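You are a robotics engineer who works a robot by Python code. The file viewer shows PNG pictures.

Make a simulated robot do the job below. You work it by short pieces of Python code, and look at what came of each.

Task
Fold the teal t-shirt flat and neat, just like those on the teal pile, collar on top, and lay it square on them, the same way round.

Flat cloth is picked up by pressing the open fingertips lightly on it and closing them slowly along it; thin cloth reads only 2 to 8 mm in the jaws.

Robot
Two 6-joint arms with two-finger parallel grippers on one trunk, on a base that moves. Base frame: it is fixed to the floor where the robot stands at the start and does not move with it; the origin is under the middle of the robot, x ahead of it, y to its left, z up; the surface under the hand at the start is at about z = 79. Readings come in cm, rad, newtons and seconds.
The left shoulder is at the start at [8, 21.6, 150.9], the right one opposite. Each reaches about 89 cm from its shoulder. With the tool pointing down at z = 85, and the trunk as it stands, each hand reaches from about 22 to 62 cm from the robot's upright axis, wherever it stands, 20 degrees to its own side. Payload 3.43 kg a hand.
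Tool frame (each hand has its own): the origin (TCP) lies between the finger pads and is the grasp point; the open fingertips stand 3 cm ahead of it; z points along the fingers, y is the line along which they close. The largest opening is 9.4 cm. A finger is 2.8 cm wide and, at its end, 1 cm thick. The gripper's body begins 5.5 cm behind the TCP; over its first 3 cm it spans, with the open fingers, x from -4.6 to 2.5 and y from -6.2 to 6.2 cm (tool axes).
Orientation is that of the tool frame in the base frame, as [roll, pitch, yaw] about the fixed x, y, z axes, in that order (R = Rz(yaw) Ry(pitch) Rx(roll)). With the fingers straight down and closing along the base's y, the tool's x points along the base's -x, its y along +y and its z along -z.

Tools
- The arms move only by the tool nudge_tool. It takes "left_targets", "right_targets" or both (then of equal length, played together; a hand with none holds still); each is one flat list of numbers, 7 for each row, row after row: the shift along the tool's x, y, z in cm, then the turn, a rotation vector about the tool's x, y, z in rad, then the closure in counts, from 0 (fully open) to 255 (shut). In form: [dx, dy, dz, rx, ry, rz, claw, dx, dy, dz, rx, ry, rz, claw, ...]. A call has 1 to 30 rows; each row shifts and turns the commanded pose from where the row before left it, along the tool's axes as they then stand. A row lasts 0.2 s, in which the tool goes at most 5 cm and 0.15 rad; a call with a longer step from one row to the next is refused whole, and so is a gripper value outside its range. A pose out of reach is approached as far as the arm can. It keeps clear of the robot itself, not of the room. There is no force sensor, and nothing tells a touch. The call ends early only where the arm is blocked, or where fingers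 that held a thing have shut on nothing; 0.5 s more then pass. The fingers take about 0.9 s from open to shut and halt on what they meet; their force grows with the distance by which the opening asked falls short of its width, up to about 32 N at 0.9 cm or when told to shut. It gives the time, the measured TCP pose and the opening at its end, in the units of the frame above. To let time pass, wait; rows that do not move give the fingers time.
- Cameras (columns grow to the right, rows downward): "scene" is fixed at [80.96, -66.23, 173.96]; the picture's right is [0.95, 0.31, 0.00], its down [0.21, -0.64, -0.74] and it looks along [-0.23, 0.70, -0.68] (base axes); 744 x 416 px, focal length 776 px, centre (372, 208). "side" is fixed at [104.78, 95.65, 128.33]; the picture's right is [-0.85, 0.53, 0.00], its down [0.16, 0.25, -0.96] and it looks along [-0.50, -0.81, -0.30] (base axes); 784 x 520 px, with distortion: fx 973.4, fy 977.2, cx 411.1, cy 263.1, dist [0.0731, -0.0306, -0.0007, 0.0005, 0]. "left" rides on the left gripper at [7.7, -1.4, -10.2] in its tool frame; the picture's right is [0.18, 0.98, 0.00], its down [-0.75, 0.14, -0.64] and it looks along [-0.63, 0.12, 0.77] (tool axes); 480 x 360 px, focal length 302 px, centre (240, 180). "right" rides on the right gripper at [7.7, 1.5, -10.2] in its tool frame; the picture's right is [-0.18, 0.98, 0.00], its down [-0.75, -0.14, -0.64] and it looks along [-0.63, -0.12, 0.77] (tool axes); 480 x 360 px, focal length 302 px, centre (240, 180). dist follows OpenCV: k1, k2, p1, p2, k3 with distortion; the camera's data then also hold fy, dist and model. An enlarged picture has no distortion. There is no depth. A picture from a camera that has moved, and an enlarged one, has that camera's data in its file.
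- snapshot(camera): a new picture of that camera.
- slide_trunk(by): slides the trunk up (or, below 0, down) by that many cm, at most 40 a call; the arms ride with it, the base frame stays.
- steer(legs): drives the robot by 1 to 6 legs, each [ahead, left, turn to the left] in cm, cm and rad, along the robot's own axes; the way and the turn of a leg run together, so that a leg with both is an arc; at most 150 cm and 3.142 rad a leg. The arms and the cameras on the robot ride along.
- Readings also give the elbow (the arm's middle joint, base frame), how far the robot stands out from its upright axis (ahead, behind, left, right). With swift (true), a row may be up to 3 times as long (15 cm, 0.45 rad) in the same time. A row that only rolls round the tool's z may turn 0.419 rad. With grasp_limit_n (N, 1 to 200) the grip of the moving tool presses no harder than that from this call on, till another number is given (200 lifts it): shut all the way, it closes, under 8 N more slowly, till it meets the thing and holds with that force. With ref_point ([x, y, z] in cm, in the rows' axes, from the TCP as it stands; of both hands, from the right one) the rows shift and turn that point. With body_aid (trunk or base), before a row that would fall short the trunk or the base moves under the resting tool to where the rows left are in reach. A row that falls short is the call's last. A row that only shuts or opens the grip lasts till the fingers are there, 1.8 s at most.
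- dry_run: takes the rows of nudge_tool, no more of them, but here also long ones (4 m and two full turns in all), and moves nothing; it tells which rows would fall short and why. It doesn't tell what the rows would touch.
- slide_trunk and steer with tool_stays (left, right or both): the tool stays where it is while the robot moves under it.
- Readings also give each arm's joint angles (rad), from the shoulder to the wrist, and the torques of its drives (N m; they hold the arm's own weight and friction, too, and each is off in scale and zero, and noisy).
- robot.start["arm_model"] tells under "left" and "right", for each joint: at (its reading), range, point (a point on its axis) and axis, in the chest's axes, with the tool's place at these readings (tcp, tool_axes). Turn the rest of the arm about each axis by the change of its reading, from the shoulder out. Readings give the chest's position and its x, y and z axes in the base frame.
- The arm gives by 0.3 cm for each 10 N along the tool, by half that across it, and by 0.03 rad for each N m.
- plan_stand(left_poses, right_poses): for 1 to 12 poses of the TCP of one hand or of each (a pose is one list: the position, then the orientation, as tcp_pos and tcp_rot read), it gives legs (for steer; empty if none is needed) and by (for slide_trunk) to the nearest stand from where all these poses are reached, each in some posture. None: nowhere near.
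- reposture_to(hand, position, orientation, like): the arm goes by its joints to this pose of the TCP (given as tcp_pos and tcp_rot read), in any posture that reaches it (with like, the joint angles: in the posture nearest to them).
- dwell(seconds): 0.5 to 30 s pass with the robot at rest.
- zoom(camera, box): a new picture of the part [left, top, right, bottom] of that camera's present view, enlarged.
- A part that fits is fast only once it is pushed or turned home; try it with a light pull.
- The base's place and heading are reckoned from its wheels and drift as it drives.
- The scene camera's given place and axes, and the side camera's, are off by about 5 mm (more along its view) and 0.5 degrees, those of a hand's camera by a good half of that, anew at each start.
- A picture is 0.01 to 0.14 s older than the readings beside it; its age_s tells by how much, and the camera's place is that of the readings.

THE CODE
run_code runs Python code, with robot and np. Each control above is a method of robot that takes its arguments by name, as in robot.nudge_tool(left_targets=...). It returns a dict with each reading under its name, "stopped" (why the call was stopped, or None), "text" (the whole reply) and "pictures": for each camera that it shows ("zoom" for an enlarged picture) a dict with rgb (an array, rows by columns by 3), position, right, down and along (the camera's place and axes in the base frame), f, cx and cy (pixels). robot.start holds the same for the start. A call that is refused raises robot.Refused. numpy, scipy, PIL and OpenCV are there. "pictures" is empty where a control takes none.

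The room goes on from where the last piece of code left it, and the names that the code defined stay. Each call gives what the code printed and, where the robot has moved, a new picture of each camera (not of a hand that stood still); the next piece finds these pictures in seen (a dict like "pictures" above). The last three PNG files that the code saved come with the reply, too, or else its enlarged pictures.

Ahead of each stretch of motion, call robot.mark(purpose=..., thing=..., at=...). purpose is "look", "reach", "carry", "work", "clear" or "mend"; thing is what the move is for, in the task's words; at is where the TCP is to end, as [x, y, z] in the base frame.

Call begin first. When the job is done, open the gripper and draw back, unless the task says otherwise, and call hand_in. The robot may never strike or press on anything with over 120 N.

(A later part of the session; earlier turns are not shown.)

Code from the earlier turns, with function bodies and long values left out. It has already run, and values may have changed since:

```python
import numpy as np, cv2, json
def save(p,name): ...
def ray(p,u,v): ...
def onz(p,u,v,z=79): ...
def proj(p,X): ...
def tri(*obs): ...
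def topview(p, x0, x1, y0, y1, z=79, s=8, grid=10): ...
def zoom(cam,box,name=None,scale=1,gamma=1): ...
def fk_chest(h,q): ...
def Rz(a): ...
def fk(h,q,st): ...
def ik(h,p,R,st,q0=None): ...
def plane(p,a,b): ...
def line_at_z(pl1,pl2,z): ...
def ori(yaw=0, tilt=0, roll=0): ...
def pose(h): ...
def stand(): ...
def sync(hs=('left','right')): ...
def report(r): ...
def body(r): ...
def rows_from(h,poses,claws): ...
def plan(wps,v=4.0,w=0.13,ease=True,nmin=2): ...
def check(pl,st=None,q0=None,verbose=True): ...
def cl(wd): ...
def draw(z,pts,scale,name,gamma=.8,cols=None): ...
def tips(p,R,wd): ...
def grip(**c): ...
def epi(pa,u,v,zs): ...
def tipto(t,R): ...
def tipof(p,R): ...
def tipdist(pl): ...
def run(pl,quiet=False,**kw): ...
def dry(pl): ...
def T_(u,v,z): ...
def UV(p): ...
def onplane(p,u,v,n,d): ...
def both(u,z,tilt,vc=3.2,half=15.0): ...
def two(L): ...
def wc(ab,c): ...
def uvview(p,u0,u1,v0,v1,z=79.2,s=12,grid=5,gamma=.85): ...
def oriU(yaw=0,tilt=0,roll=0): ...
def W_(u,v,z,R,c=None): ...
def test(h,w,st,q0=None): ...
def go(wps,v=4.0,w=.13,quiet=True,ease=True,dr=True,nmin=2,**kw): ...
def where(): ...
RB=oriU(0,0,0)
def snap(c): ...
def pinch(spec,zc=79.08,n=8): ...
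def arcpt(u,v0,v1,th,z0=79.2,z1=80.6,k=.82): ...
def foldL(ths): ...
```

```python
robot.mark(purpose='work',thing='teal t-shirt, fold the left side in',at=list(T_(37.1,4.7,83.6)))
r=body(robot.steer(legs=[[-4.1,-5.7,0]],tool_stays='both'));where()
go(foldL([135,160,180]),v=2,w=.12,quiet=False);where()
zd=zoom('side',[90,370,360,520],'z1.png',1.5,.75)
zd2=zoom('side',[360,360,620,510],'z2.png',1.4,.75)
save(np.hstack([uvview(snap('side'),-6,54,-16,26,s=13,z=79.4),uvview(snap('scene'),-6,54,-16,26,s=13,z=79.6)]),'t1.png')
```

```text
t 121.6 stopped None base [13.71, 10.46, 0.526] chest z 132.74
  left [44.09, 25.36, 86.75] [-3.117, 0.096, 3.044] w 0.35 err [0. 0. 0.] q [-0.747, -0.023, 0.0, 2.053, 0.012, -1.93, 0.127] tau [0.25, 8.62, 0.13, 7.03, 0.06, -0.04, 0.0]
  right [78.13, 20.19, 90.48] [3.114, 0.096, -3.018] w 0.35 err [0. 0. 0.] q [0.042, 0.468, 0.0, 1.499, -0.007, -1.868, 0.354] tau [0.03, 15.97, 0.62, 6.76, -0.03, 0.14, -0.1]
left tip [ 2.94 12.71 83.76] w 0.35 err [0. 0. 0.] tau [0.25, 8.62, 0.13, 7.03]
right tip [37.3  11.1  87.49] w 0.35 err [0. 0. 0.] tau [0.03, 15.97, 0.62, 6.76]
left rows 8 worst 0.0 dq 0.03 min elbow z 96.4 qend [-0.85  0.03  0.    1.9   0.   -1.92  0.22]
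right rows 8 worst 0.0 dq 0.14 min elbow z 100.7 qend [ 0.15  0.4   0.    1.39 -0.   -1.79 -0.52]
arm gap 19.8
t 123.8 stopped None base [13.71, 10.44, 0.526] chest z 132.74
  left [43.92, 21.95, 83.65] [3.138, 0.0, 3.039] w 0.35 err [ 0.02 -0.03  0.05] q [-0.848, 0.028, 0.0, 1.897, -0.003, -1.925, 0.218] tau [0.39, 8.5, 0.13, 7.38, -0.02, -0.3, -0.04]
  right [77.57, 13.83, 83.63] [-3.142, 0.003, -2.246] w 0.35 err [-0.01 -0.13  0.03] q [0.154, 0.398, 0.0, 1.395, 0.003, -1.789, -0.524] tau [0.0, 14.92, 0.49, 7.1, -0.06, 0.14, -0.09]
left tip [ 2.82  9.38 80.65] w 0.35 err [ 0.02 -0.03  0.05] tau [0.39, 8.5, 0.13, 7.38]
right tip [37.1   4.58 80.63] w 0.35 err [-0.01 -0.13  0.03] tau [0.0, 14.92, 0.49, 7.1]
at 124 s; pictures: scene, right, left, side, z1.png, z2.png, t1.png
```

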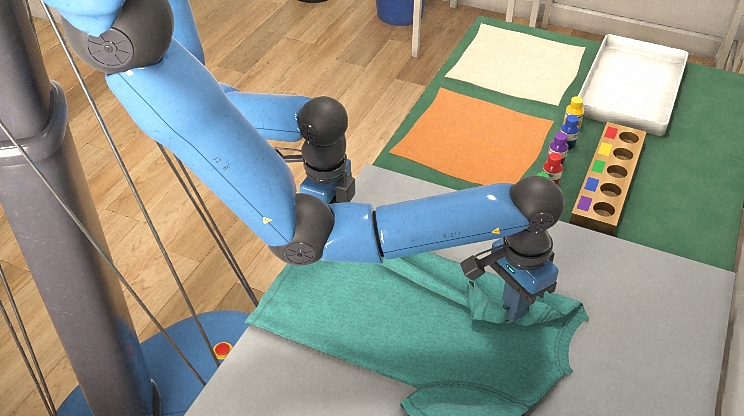

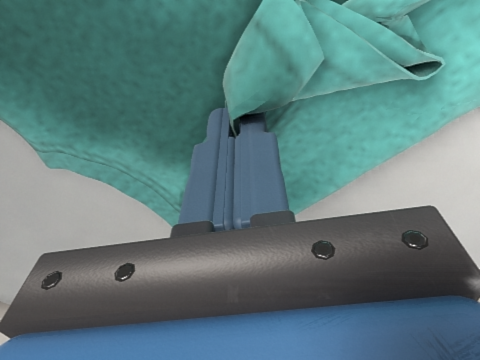

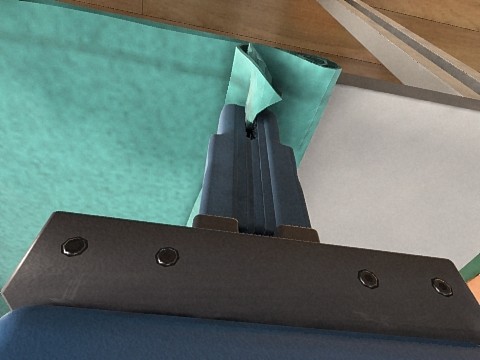

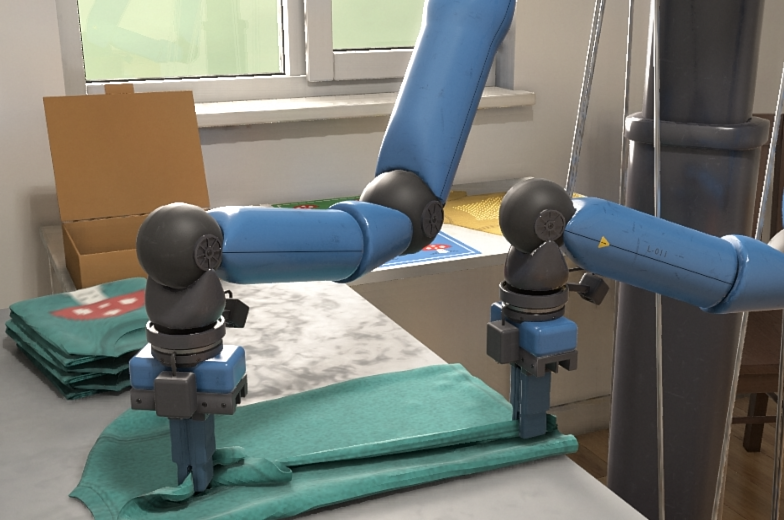

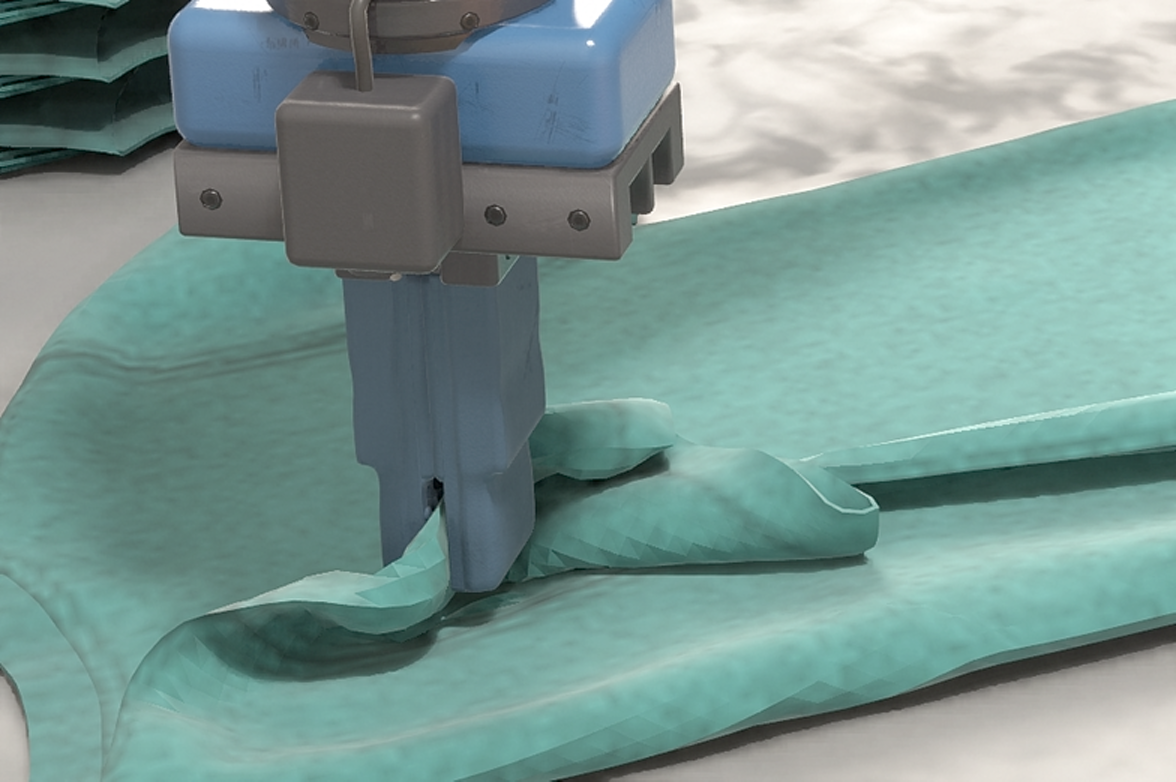

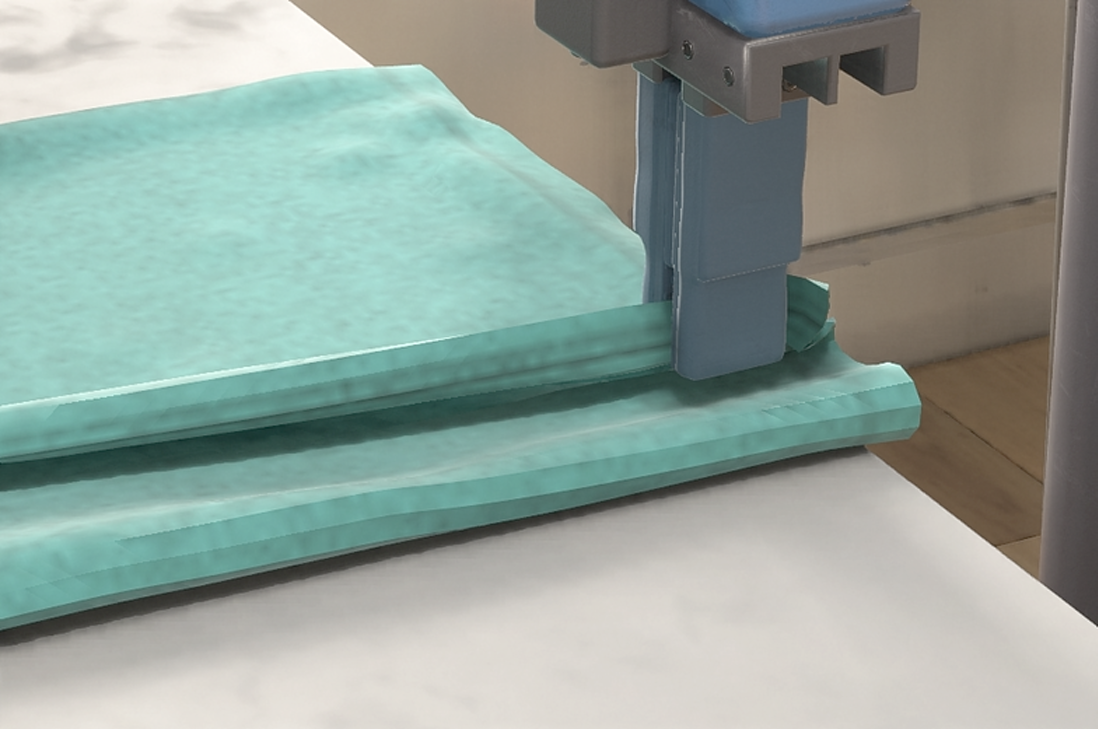

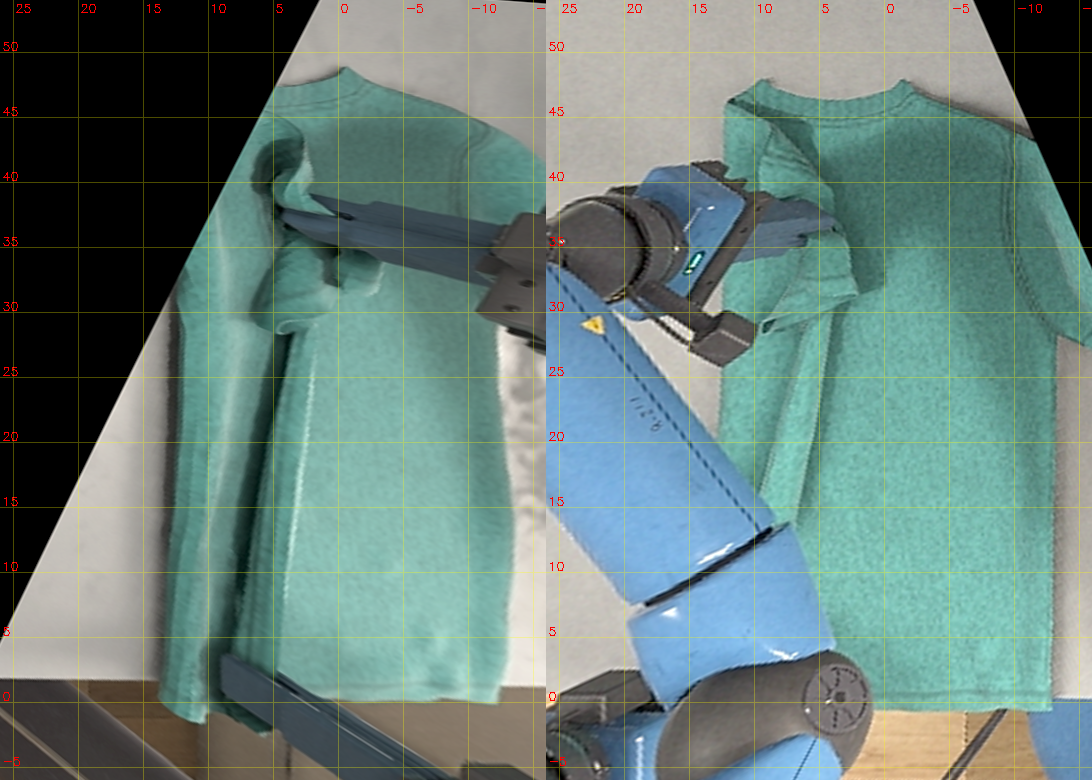

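```python
pr=snap('right');plf=snap('left')
save(np.hstack([uvview(plf,-4,12,-2,20,s=26,z=79.8,grid=2)[:416],uvview(pr,26,52,-4,20,s=16,z=79.8,grid=2)]),'t1.png')
for uv in((300,206),(400,148),(478,106)): print('R',UV(onz(pr,*uv,79.8)))
print('neck R pt',UV(onz(pr,49,167,79.3)))
for uv in((341,70),(320,115),(298,163)): print('L',UV(onz(plf,*uv,79.8)))
print('table edge',UV(onz(plf,345,85,79)),UV(onz(plf,470,107,79)))
zr=zoom('right',[200,0,480,210],'z1.png',2);zl=zoom('left',[180,10,400,175],'z2.png',2)
```

```text
R [38.39 11.71 79.8 ]
R [31.66 11.85 79.8 ]
R [27.72 12.13 79.8 ]
neck R pt [47.61 -0.99 79.3 ]
L [-0.8  13.41 79.8 ]
L [ 1.57 13.26 79.8 ]
L [ 4.72 13.07 79.8 ]
table edge [ 0.12 14.23 79.  ] [ 0.06 21.27 79.  ]
at 124 s; pictures: t1.png, z1.png, z2.png
```

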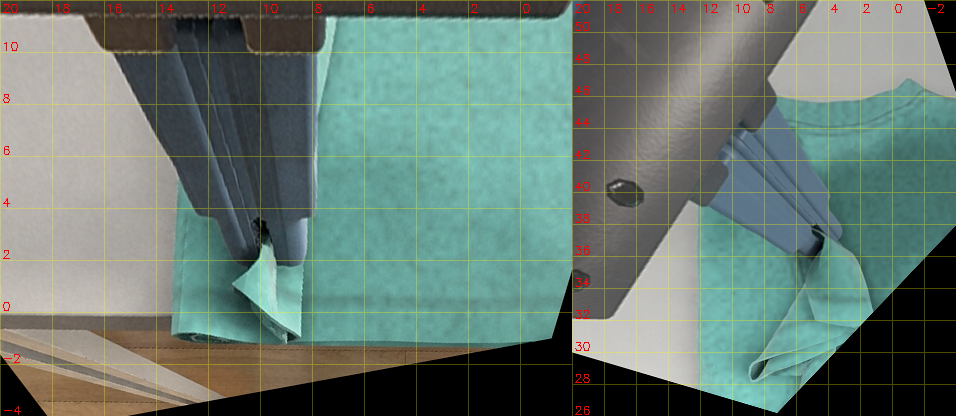

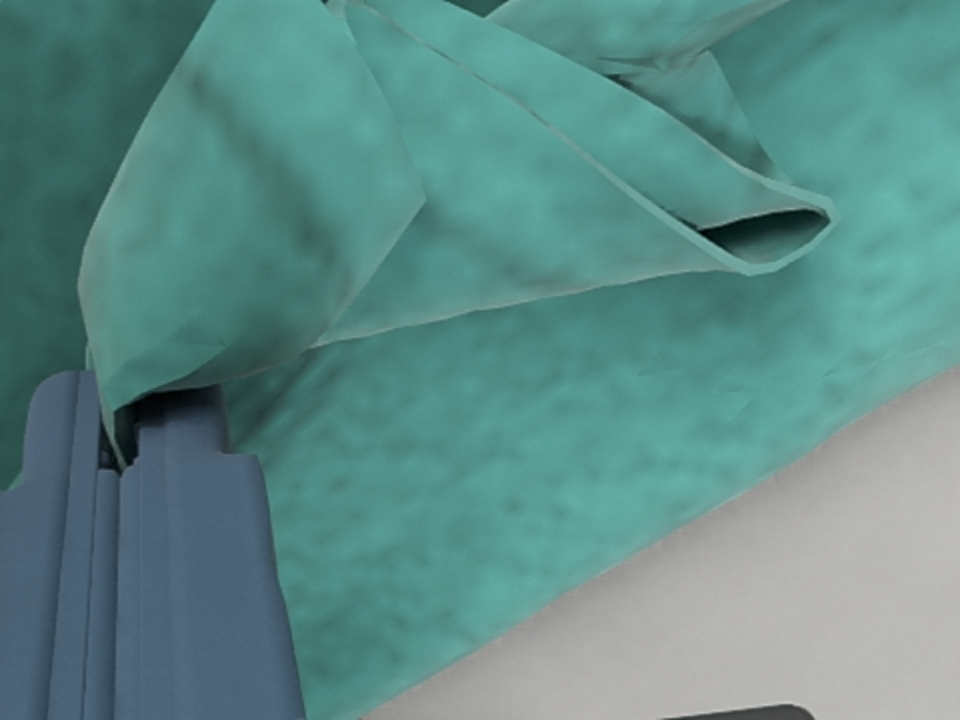

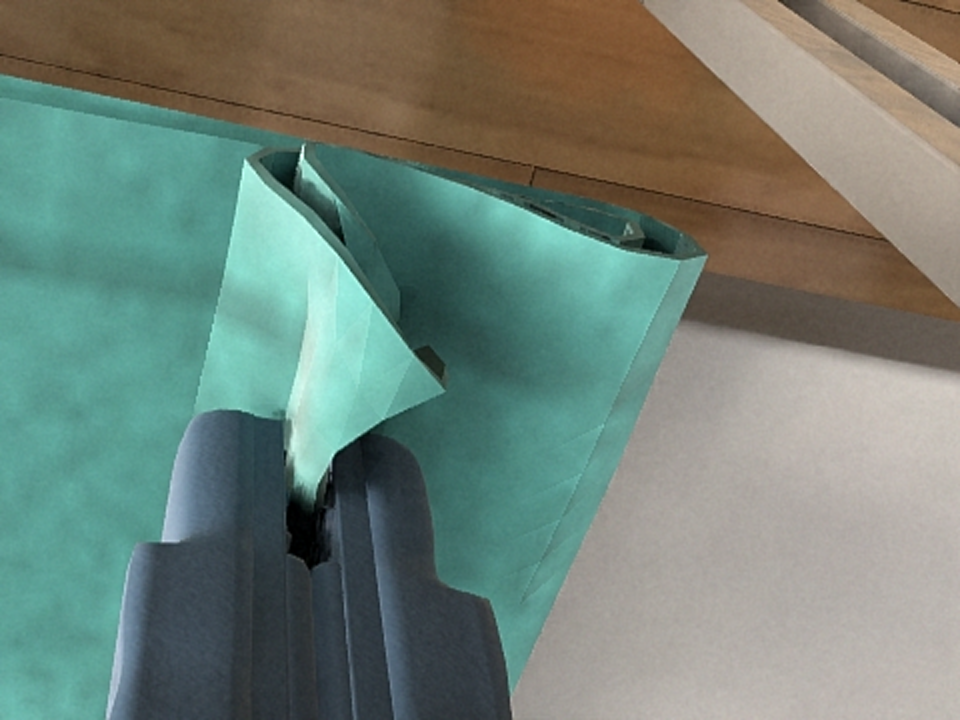

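```python
RA2=oriU(0,0,57)
robot.mark(purpose='mend',thing='teal t-shirt, move the left fold outward',at=list(T_(37.1,9.2,83.6)))
go({'left':[W_(2.8,10.6,82.3,RB),W_(2.8,12.2,82.6,RB),W_(2.8,11.1,80.6,RB)],
    'right':[W_(37.1,7.3,84.5,RA2),W_(37.1,11.3,85.0,RA2),W_(37.1,9.2,80.7,RA2)]},v=1.6,quiet=False);where()
pr=snap('right');plf=snap('left')
save(np.hstack([uvview(plf,-4,12,-2,20,s=26,z=79.8,grid=2)[:416],uvview(pr,26,52,-4,20,s=16,z=79.8,grid=2)]),'t1.png')
save(np.hstack([uvview(snap('side'),-6,54,-16,26,s=13,z=79.4),uvview(snap('scene'),-6,54,-16,26,s=13,z=79.8)]),'t2.png')
```

```text
left rows 10 worst 0.0 dq 0.03 min elbow z 96.6 qend [-0.8   0.02  0.    1.91  0.   -1.92  0.17]
right rows 10 worst 0.0 dq 0.04 min elbow z 101.0 qend [ 0.07  0.47  0.    1.28 -0.   -1.75 -0.44]
arm gap 19.6
t 126.2 stopped None base [13.71, 10.44, 0.526] chest z 132.74
  left [44.07, 23.62, 83.66] [3.138, 0.0, 3.039] w 0.35 err [ 0.   -0.05  0.06] q [-0.801, 0.017, 0.0, 1.908, -0.003, -1.927, 0.171] tau [0.42, 9.3, 0.15, 7.21, 0.03, -0.22, -0.04]
  right [78.02, 18.32, 83.78] [-3.142, 0.005, -2.246] w 0.35 err [-0.   -0.12  0.08] q [0.077, 0.464, 0.0, 1.293, 0.003, -1.754, -0.445] tau [0.04, 15.93, 0.69, 6.93, -0.14, -0.03, -0.03]
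left tip [ 2.81 11.06 80.66] w 0.35 err [ 0.   -0.05  0.06] tau [0.42, 9.3, 0.15, 7.21]
right tip [37.12  9.1  80.78] w 0.35 err [-0.   -0.12  0.08] tau [0.04, 15.93, 0.69, 6.93]
at 126 s; pictures: scene, right, left, side, t1.png, t2.png
```

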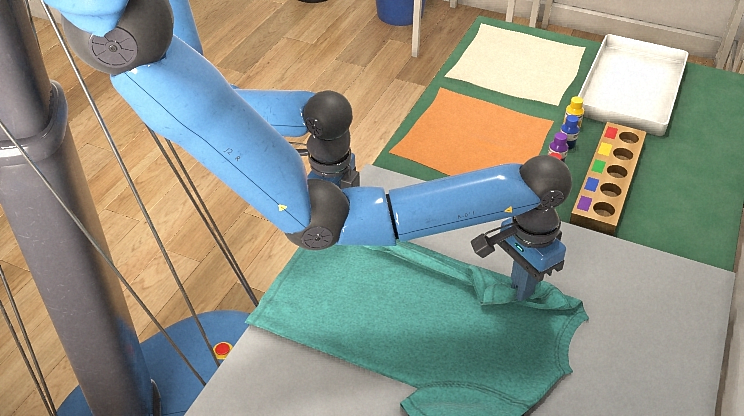

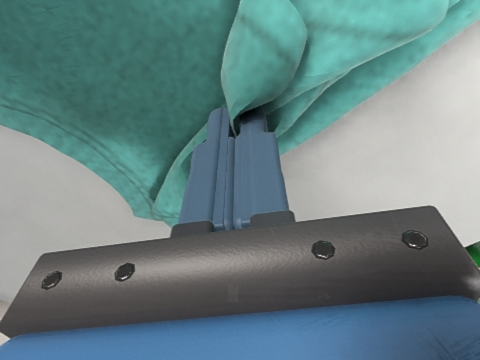

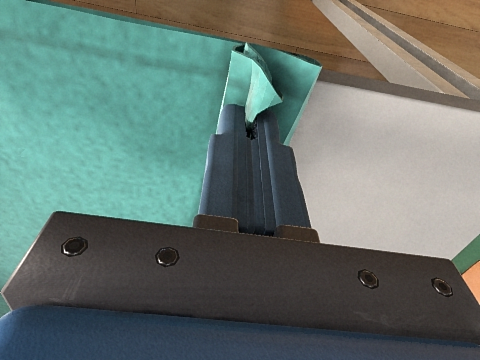

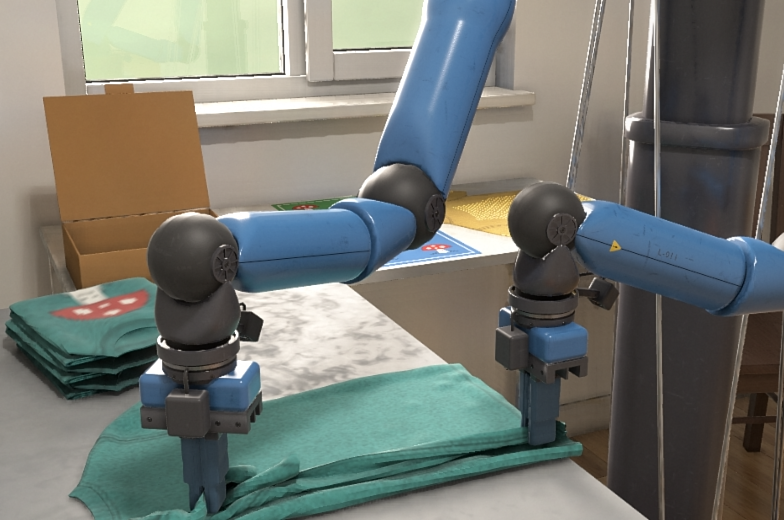

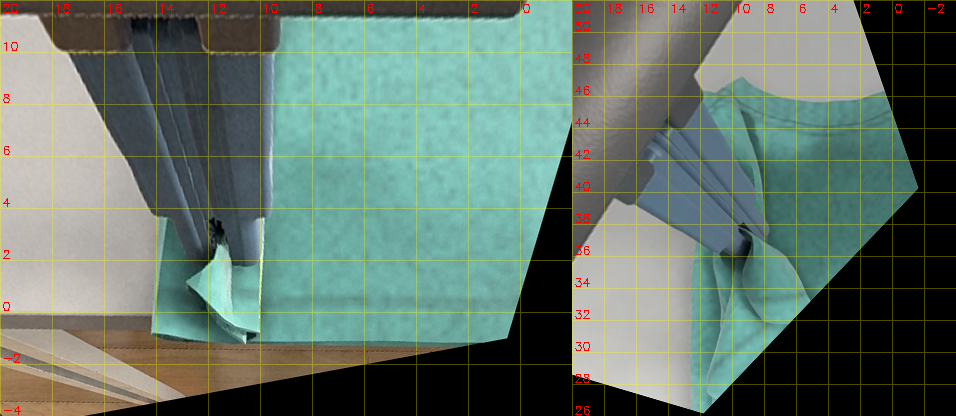

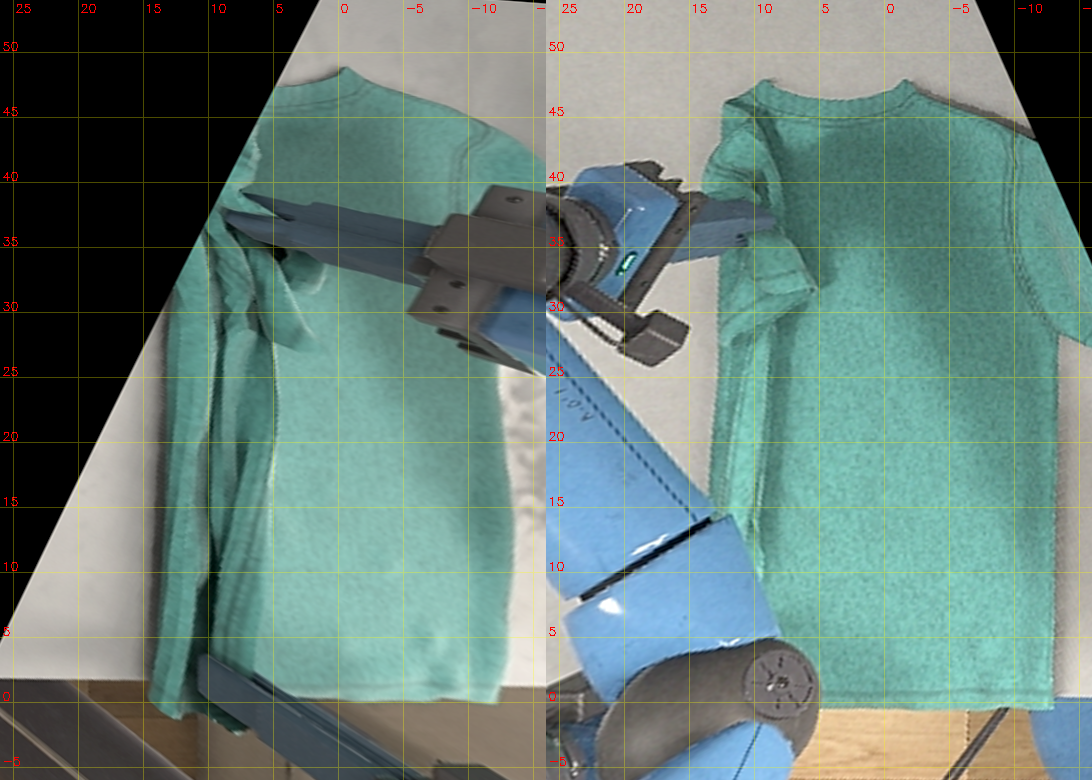

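```python
def yA(a): return oriU(0,0,a)
robot.mark(purpose='mend',thing='teal t-shirt, open the left flap and refold it',at=list(T_(37.1,21.5,85.5)))
go({'left':[W_(2.8,12.5,82.0,RB),W_(2.8,15.0,82.3,RB),W_(2.8,17.0,81.6,RB)],
    'right':[W_(37.1,10.5,85.0,yA(40)),W_(37.1,16,85.8,yA(5)),W_(37.1,21.6,82.5,yA(-30))]},v=2,w=.14,quiet=False);where()
zd=zoom('side',[90,370,360,520],'z1.png',1.3,.75)
save(np.hstack([uvview(snap('side'),-6,54,-16,30,s=13,z=79.4),uvview(snap('scene'),-6,54,-16,30,s=13,z=79.4)]),'t2.png')
```

```text
left rows 12 worst 0.0 dq 0.02 min elbow z 96.6 qend [-0.63  0.01  0.    1.95  0.   -1.96  0.01]
right rows 12 worst 0.0 dq 0.16 min elbow z 102.3 qend [-0.11  0.74  0.    0.87 -0.   -1.61  1.25]
arm gap 19.7
t 129.5 stopped None base [13.71, 10.44, 0.526] chest z 132.74
  left [44.66, 29.48, 84.67] [3.138, 0.0, 3.039] w 0.35 err [ 0.01 -0.07  0.07] q [-0.635, 0.01, 0.0, 1.95, -0.003, -1.96, 0.005] tau [0.64, 9.48, 0.14, 6.85, -0.05, -0.02, -0.06]
  right [79.14, 30.72, 85.58] [3.142, 0.002, 2.519] w 0.35 err [-0.09 -0.06  0.08] q [-0.108, 0.733, 0.0, 0.883, -0.002, -1.616, 1.255] tau [0.39, 19.79, 0.52, 6.49, 0.2, -0.14, 0.01]
left tip [ 2.82 16.95 81.67] w 0.35 err [ 0.01 -0.07  0.07] tau [0.64, 9.48, 0.14, 6.85]
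right tip [37.02 21.53 82.58] w 0.35 err [-0.09 -0.06  0.08] tau [0.39, 19.79, 0.52, 6.49]
at 130 s; pictures: scene, right, left, side, z1.png, t2.png
```

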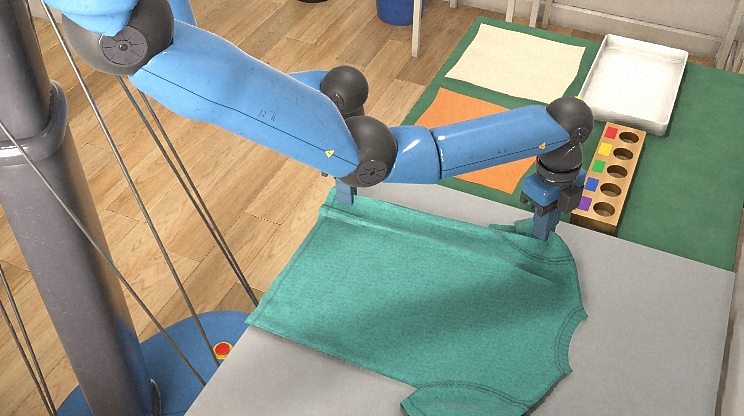

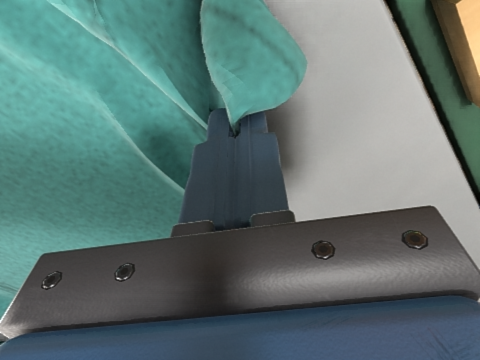

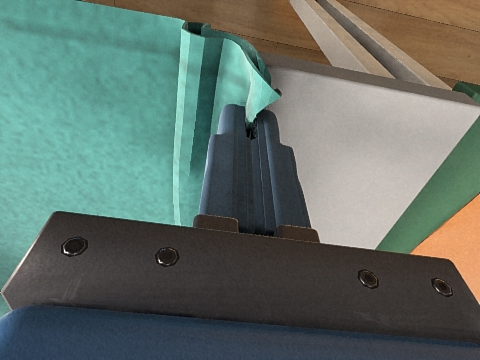

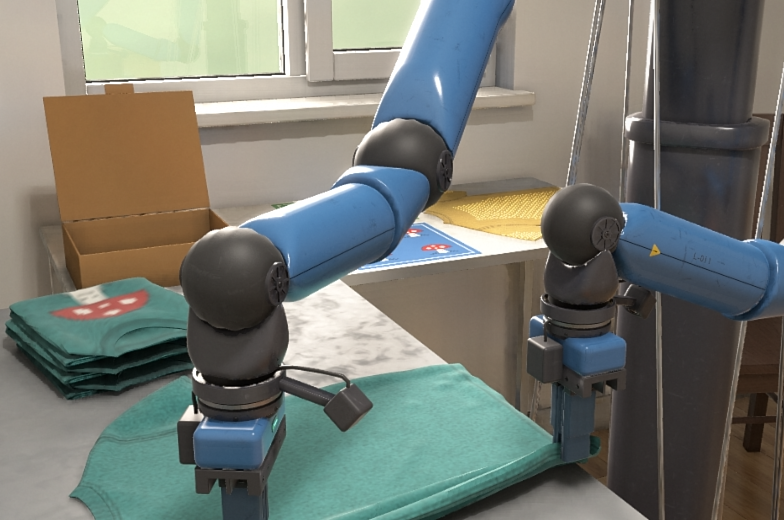

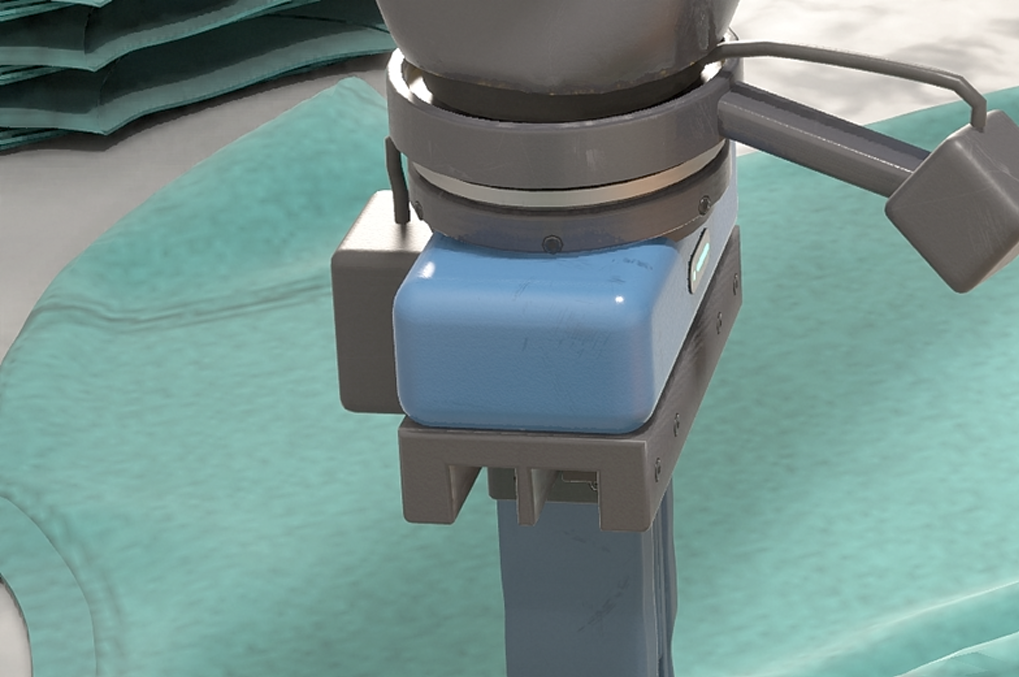

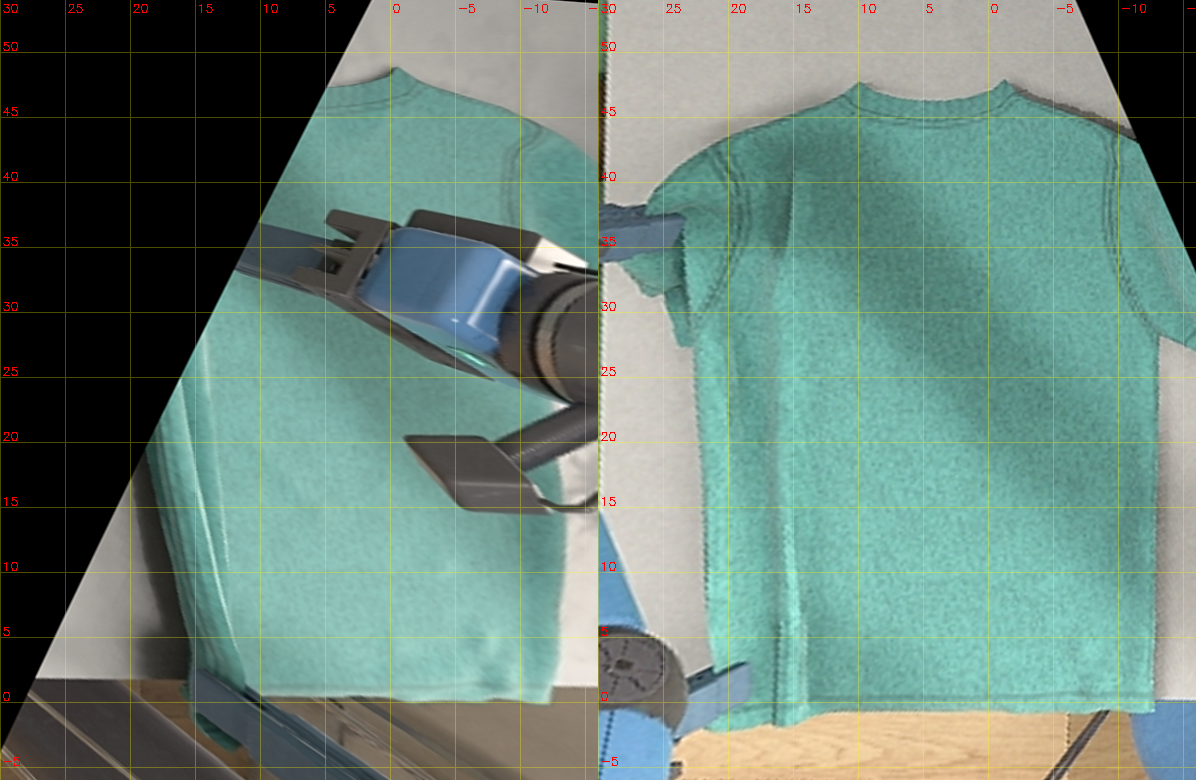

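```python
zl=zoom('left',[150,0,330,135],'z1.png',2.2)
zs=zoom('scene',[300,170,440,260],'z2.png',1.6,.8)
zr=zoom('right',[60,0,340,210],'z3.png',2)
```

```text
at 130 s; pictures: z1.png, z2.png, z3.png
```

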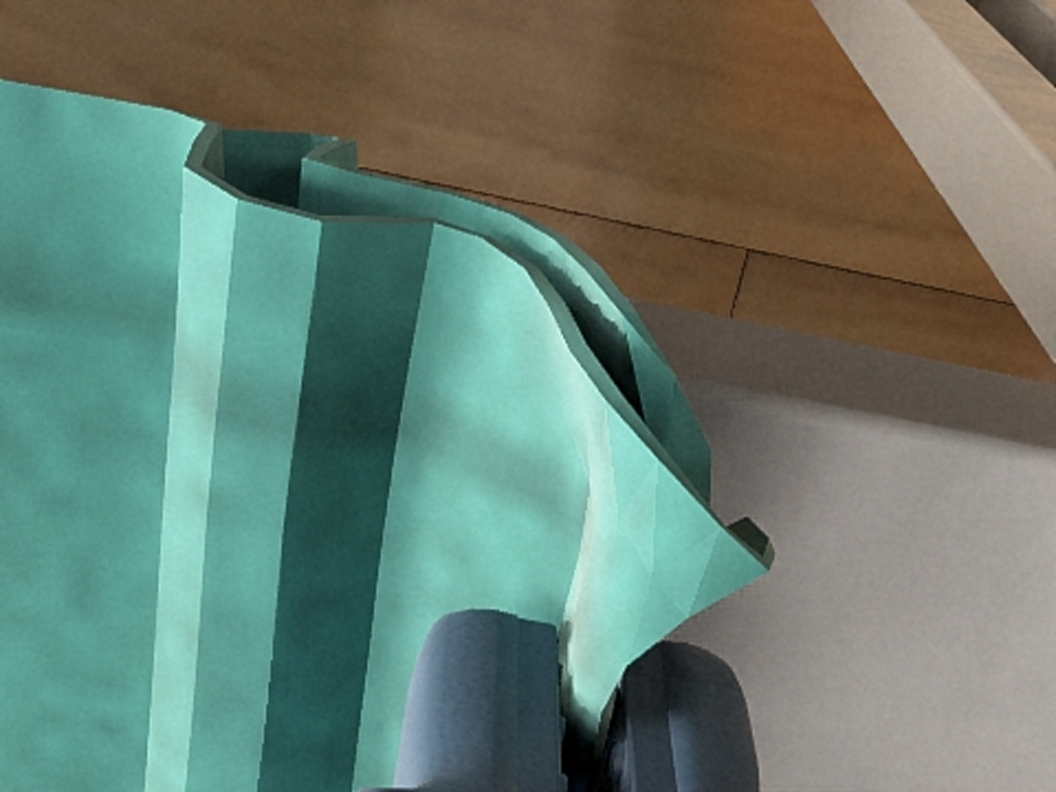

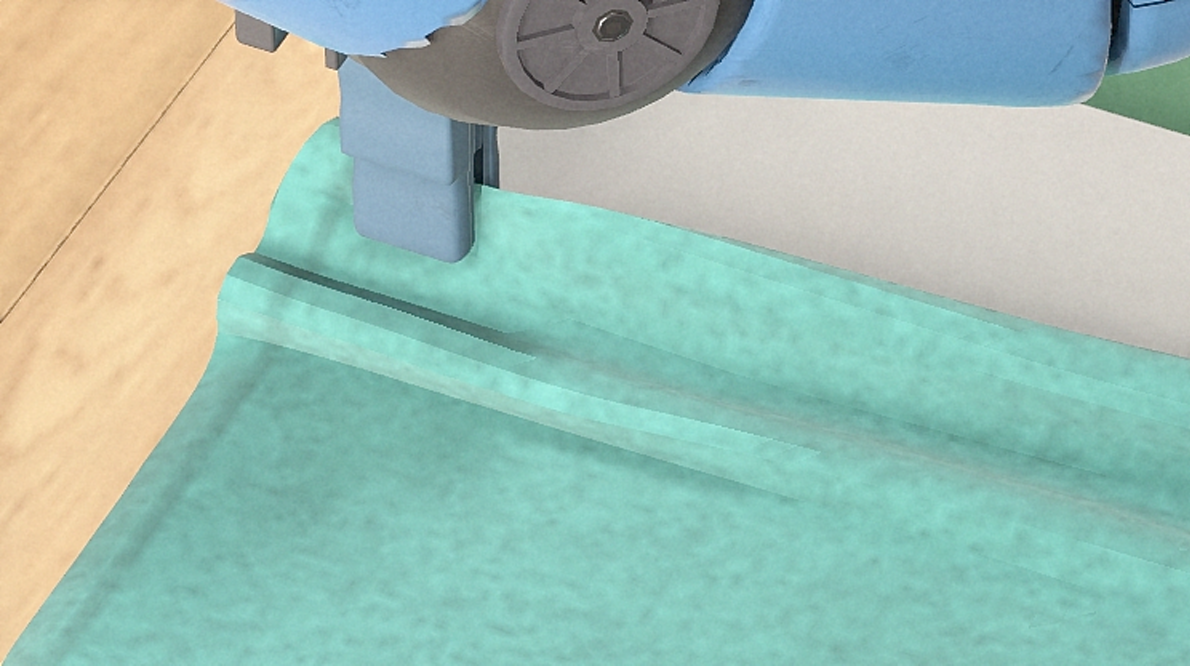

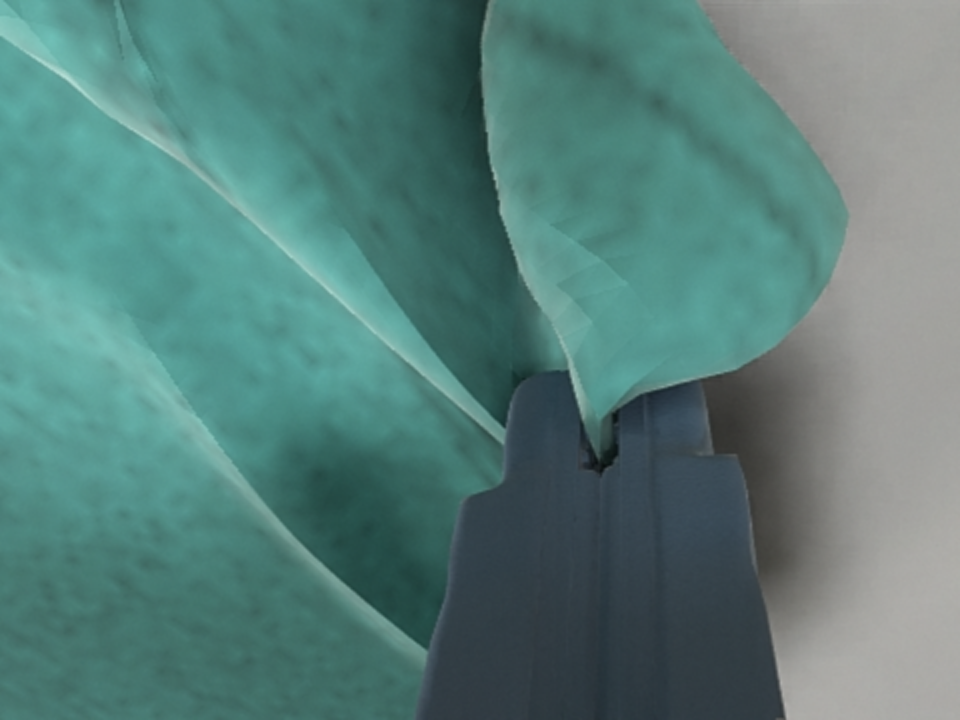

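```python
go({'left':[W_(2.8,19.5,80.0,RB)],'right':[W_(37.1,24.1,80.3,yA(-52))]},v=1.3,w=.14)
zl=zoom('left',[130,0,330,150],'z1.png',1.6)
robot.mark(purpose='work',thing='teal t-shirt, fold the left side in',at=list(T_(37.1,7.5,83.6)))
go({'left':[W_(2.8,17.8,81.4,RB),W_(2.8,15.0,82.0,RB),W_(2.8,13.0,81.6,RB),W_(2.8,11.7,80.8,RB)],
    'right':[W_(37.1,20.8,83.2,yA(-28)),W_(37.1,15.5,84.2,yA(5)),W_(37.1,11.3,83.2,yA(33)),W_(37.1,8.3,81.2,yA(52))]},v=1.6,w=.14,quiet=False);where()
pr=snap('right');plf=snap('left')
save(np.hstack([uvview(plf,-4,12,-2,20,s=26,z=79.8,grid=2)[:416],uvview(pr,26,52,-4,20,s=16,z=79.8,grid=2)]),'t1.png')
save(np.hstack([uvview(snap('side'),-6,54,-16,26,s=13,z=79.4),uvview(snap('scene'),-6,54,-16,26,s=13,z=79.8)]),'t2.png')
```

```text
left rows 14 worst 0.0 dq 0.02 min elbow z 96.5 qend [-0.78  0.02  0.    1.92  0.   -1.93  0.16]
right rows 14 worst 0.0 dq 0.16 min elbow z 101.9 qend [ 0.09  0.46  0.    1.32 -0.   -1.78 -0.37]
arm gap 20.3
t 134.3 stopped None base [13.71, 10.44, 0.526] chest z 132.74
  left [44.13, 24.18, 83.82] [3.138, 0.0, 3.039] w 0.35 err [ 0.   -0.09  0.02] q [-0.785, 0.017, 0.0, 1.915, -0.003, -1.932, 0.157] tau [0.57, 8.58, 0.14, 7.34, 0.05, -0.11, -0.05]
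  right [77.89, 17.48, 84.18] [3.14, -0.004, -2.328] w 0.35 err [-0.04 -0.06 -0.02] q [0.089, 0.456, 0.0, 1.319, 0.0, -1.78, -0.377] tau [0.18, 16.57, 0.65, 6.68, 0.14, 0.04, -0.12]
left tip [ 2.81 11.62 80.82] w 0.35 err [ 0.   -0.09  0.02] tau [0.57, 8.58, 0.14, 7.34]
right tip [37.05  8.23 81.18] w 0.35 err [-0.04 -0.06 -0.02] tau [0.18, 16.57, 0.65, 6.68]
at 134 s; pictures: scene, right, left, side, z1.png, t1.png, t2.png
```

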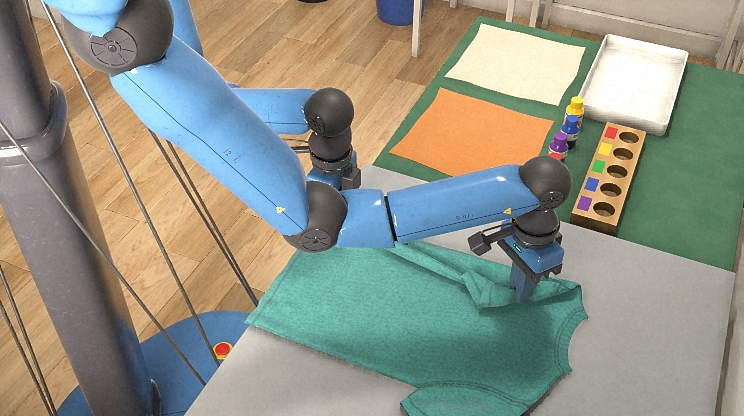

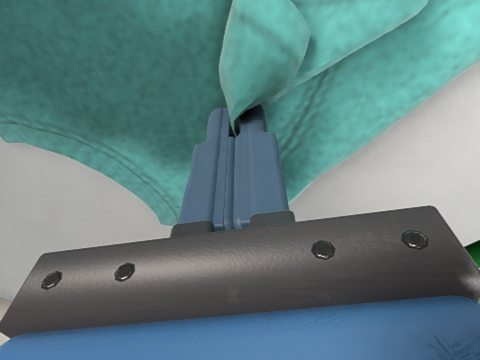

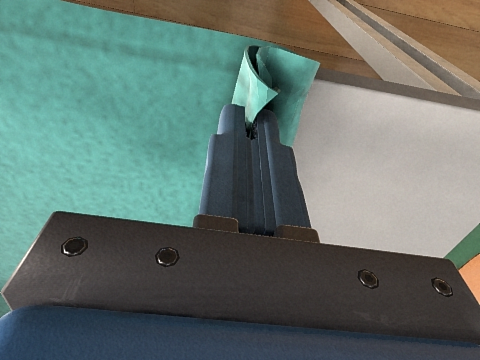

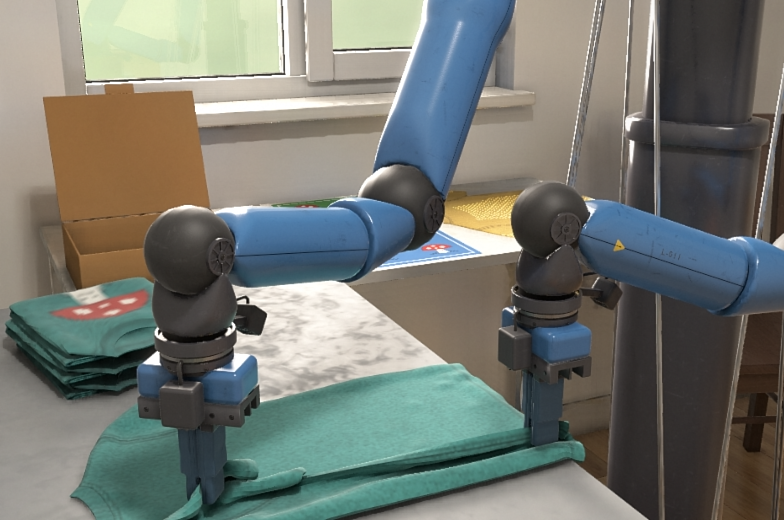

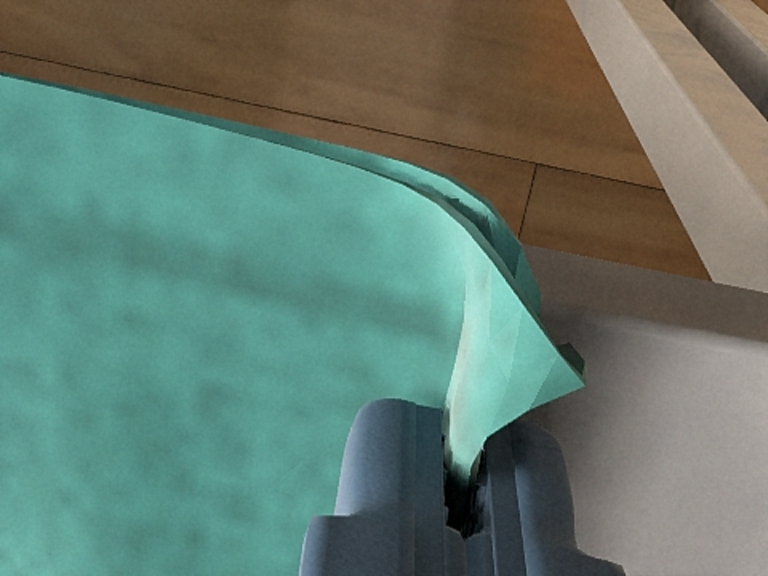

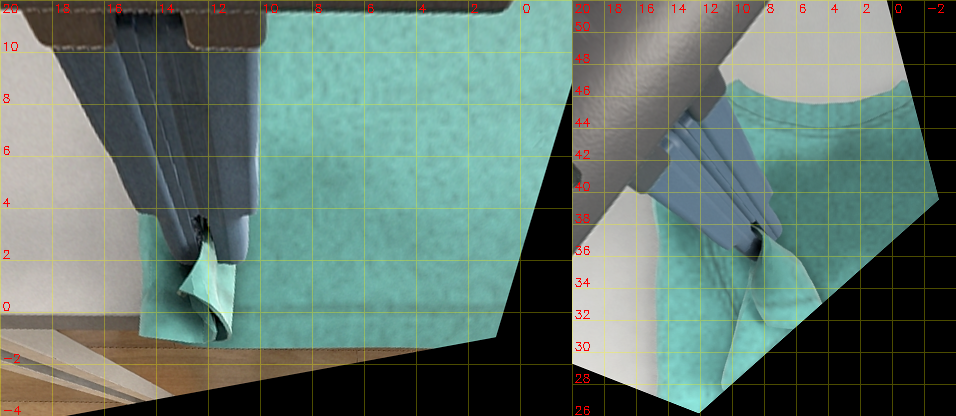

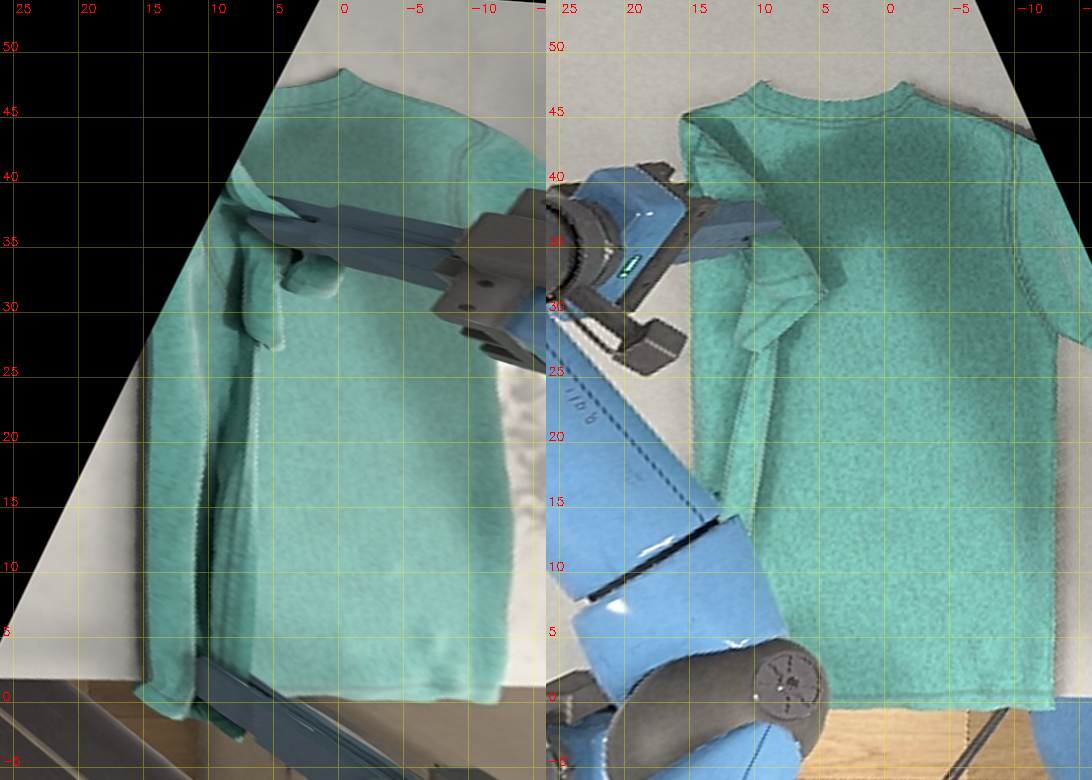

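```python
go({'left':[W_(2.8,10.9,80.5,RB)],'right':[W_(36.8,6.7,80.7,yA(57))]},v=1,w=.1,dr=False)
robot.mark(purpose='clear',thing='teal t-shirt, left flap',at=list(T_(39,2,90)))
nA=np.array([np.cos(np.radians(-45)),np.sin(np.radians(-45))])
def Apt(d,z,c): return W_(36.8+d*nA[0],6.7+d*nA[1],z,yA(57),c)
go({'left':[W_(2.8,9.6,80.6,RB,cl(2.6)),W_(2.8,7.4,80.7,RB,cl(4)),W_(2.8,5.2,81.0,RB,cl(4))],
    'right':[Apt(1.3,80.8,cl(2.6)),Apt(3.5,80.9,cl(4)),Apt(5.7,81.2,cl(4))]},v=.8,ease=False,quiet=False)
go({'left':[W_(3.5,6,86,oriU(-10,10,10))],'right':[W_(37,3,89,oriU(20,8,30))]},v=3,quiet=False)
save(np.hstack([uvview(snap('side'),-6,54,-16,26,s=13,z=79.4),uvview(snap('scene'),-6,54,-16,26,s=13,z=79.8)]),'t2.png')
zd=zoom('side',[90,380,360,520],'z1.png',1.5,.75)
zd2=zoom('side',[340,360,620,510],'z2.png',1.4,.75)
```

```text
left rows 8 worst 0.0 dq 0.02 min elbow z 96.6 qend [-0.96  0.06  0.    1.87  0.   -1.93  0.33]
right rows 8 worst 0.0 dq 0.01 min elbow z 101.4 qend [ 0.22  0.48  0.    1.28 -0.   -1.76 -0.59]
arm gap 17.4
t 137.6 stopped None base [13.71, 10.44, 0.526] chest z 132.74
  left [43.48, 17.77, 83.96] [3.14, 0.002, 3.045] w 4.03 err [-0.01 -0.03 -0.04] q [-0.958, 0.059, 0.0, 1.871, -0.002, -1.929, 0.335] tau [0.74, 9.63, 0.11, 7.48, 0.06, -0.04, -0.07]
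  right [81.07, 11.51, 84.23] [3.138, -0.003, -2.248] w 4.03 err [-0.03 -0.06  0.03] q [0.22, 0.482, 0.0, 1.281, 0.002, -1.766, -0.588] tau [-0.57, 15.81, 0.38, 6.99, 0.01, -0.08, 0.01]
left rows 4 worst 0.0 dq 0.07 min elbow z 96.5 qend [-0.95  0.    0.    2.09 -0.03 -1.92  0.31]
right rows 4 worst 0.0 dq 0.16 min elbow z 99.9 qend [ 0.17  0.35  0.    1.74 -0.01 -1.94 -0.43]
arm gap 17.7
t 138.8 stopped None base [13.7, 10.44, 0.526] chest z 132.74
  left [43.79, 18.67, 88.99] [-3.112, 0.168, 3.047] w 4.03 err [0.02 0.   0.04] q [-0.946, 0.007, 0.0, 2.087, -0.026, -1.925, 0.312] tau [0.65, 9.32, 0.09, 6.85, 0.03, 0.06, -0.08]
  right [76.84, 12.07, 92.0] [-3.074, 0.122, -2.36] w 4.03 err [-0.07 -0.1   0.03] q [0.176, 0.346, 0.0, 1.742, -0.012, -1.948, -0.435] tau [0.32, 14.48, 0.59, 6.18, 0.1, 0.02, -0.08]
at 139 s; pictures: scene, right, left, side, t2.png, z1.png, z2.png
```

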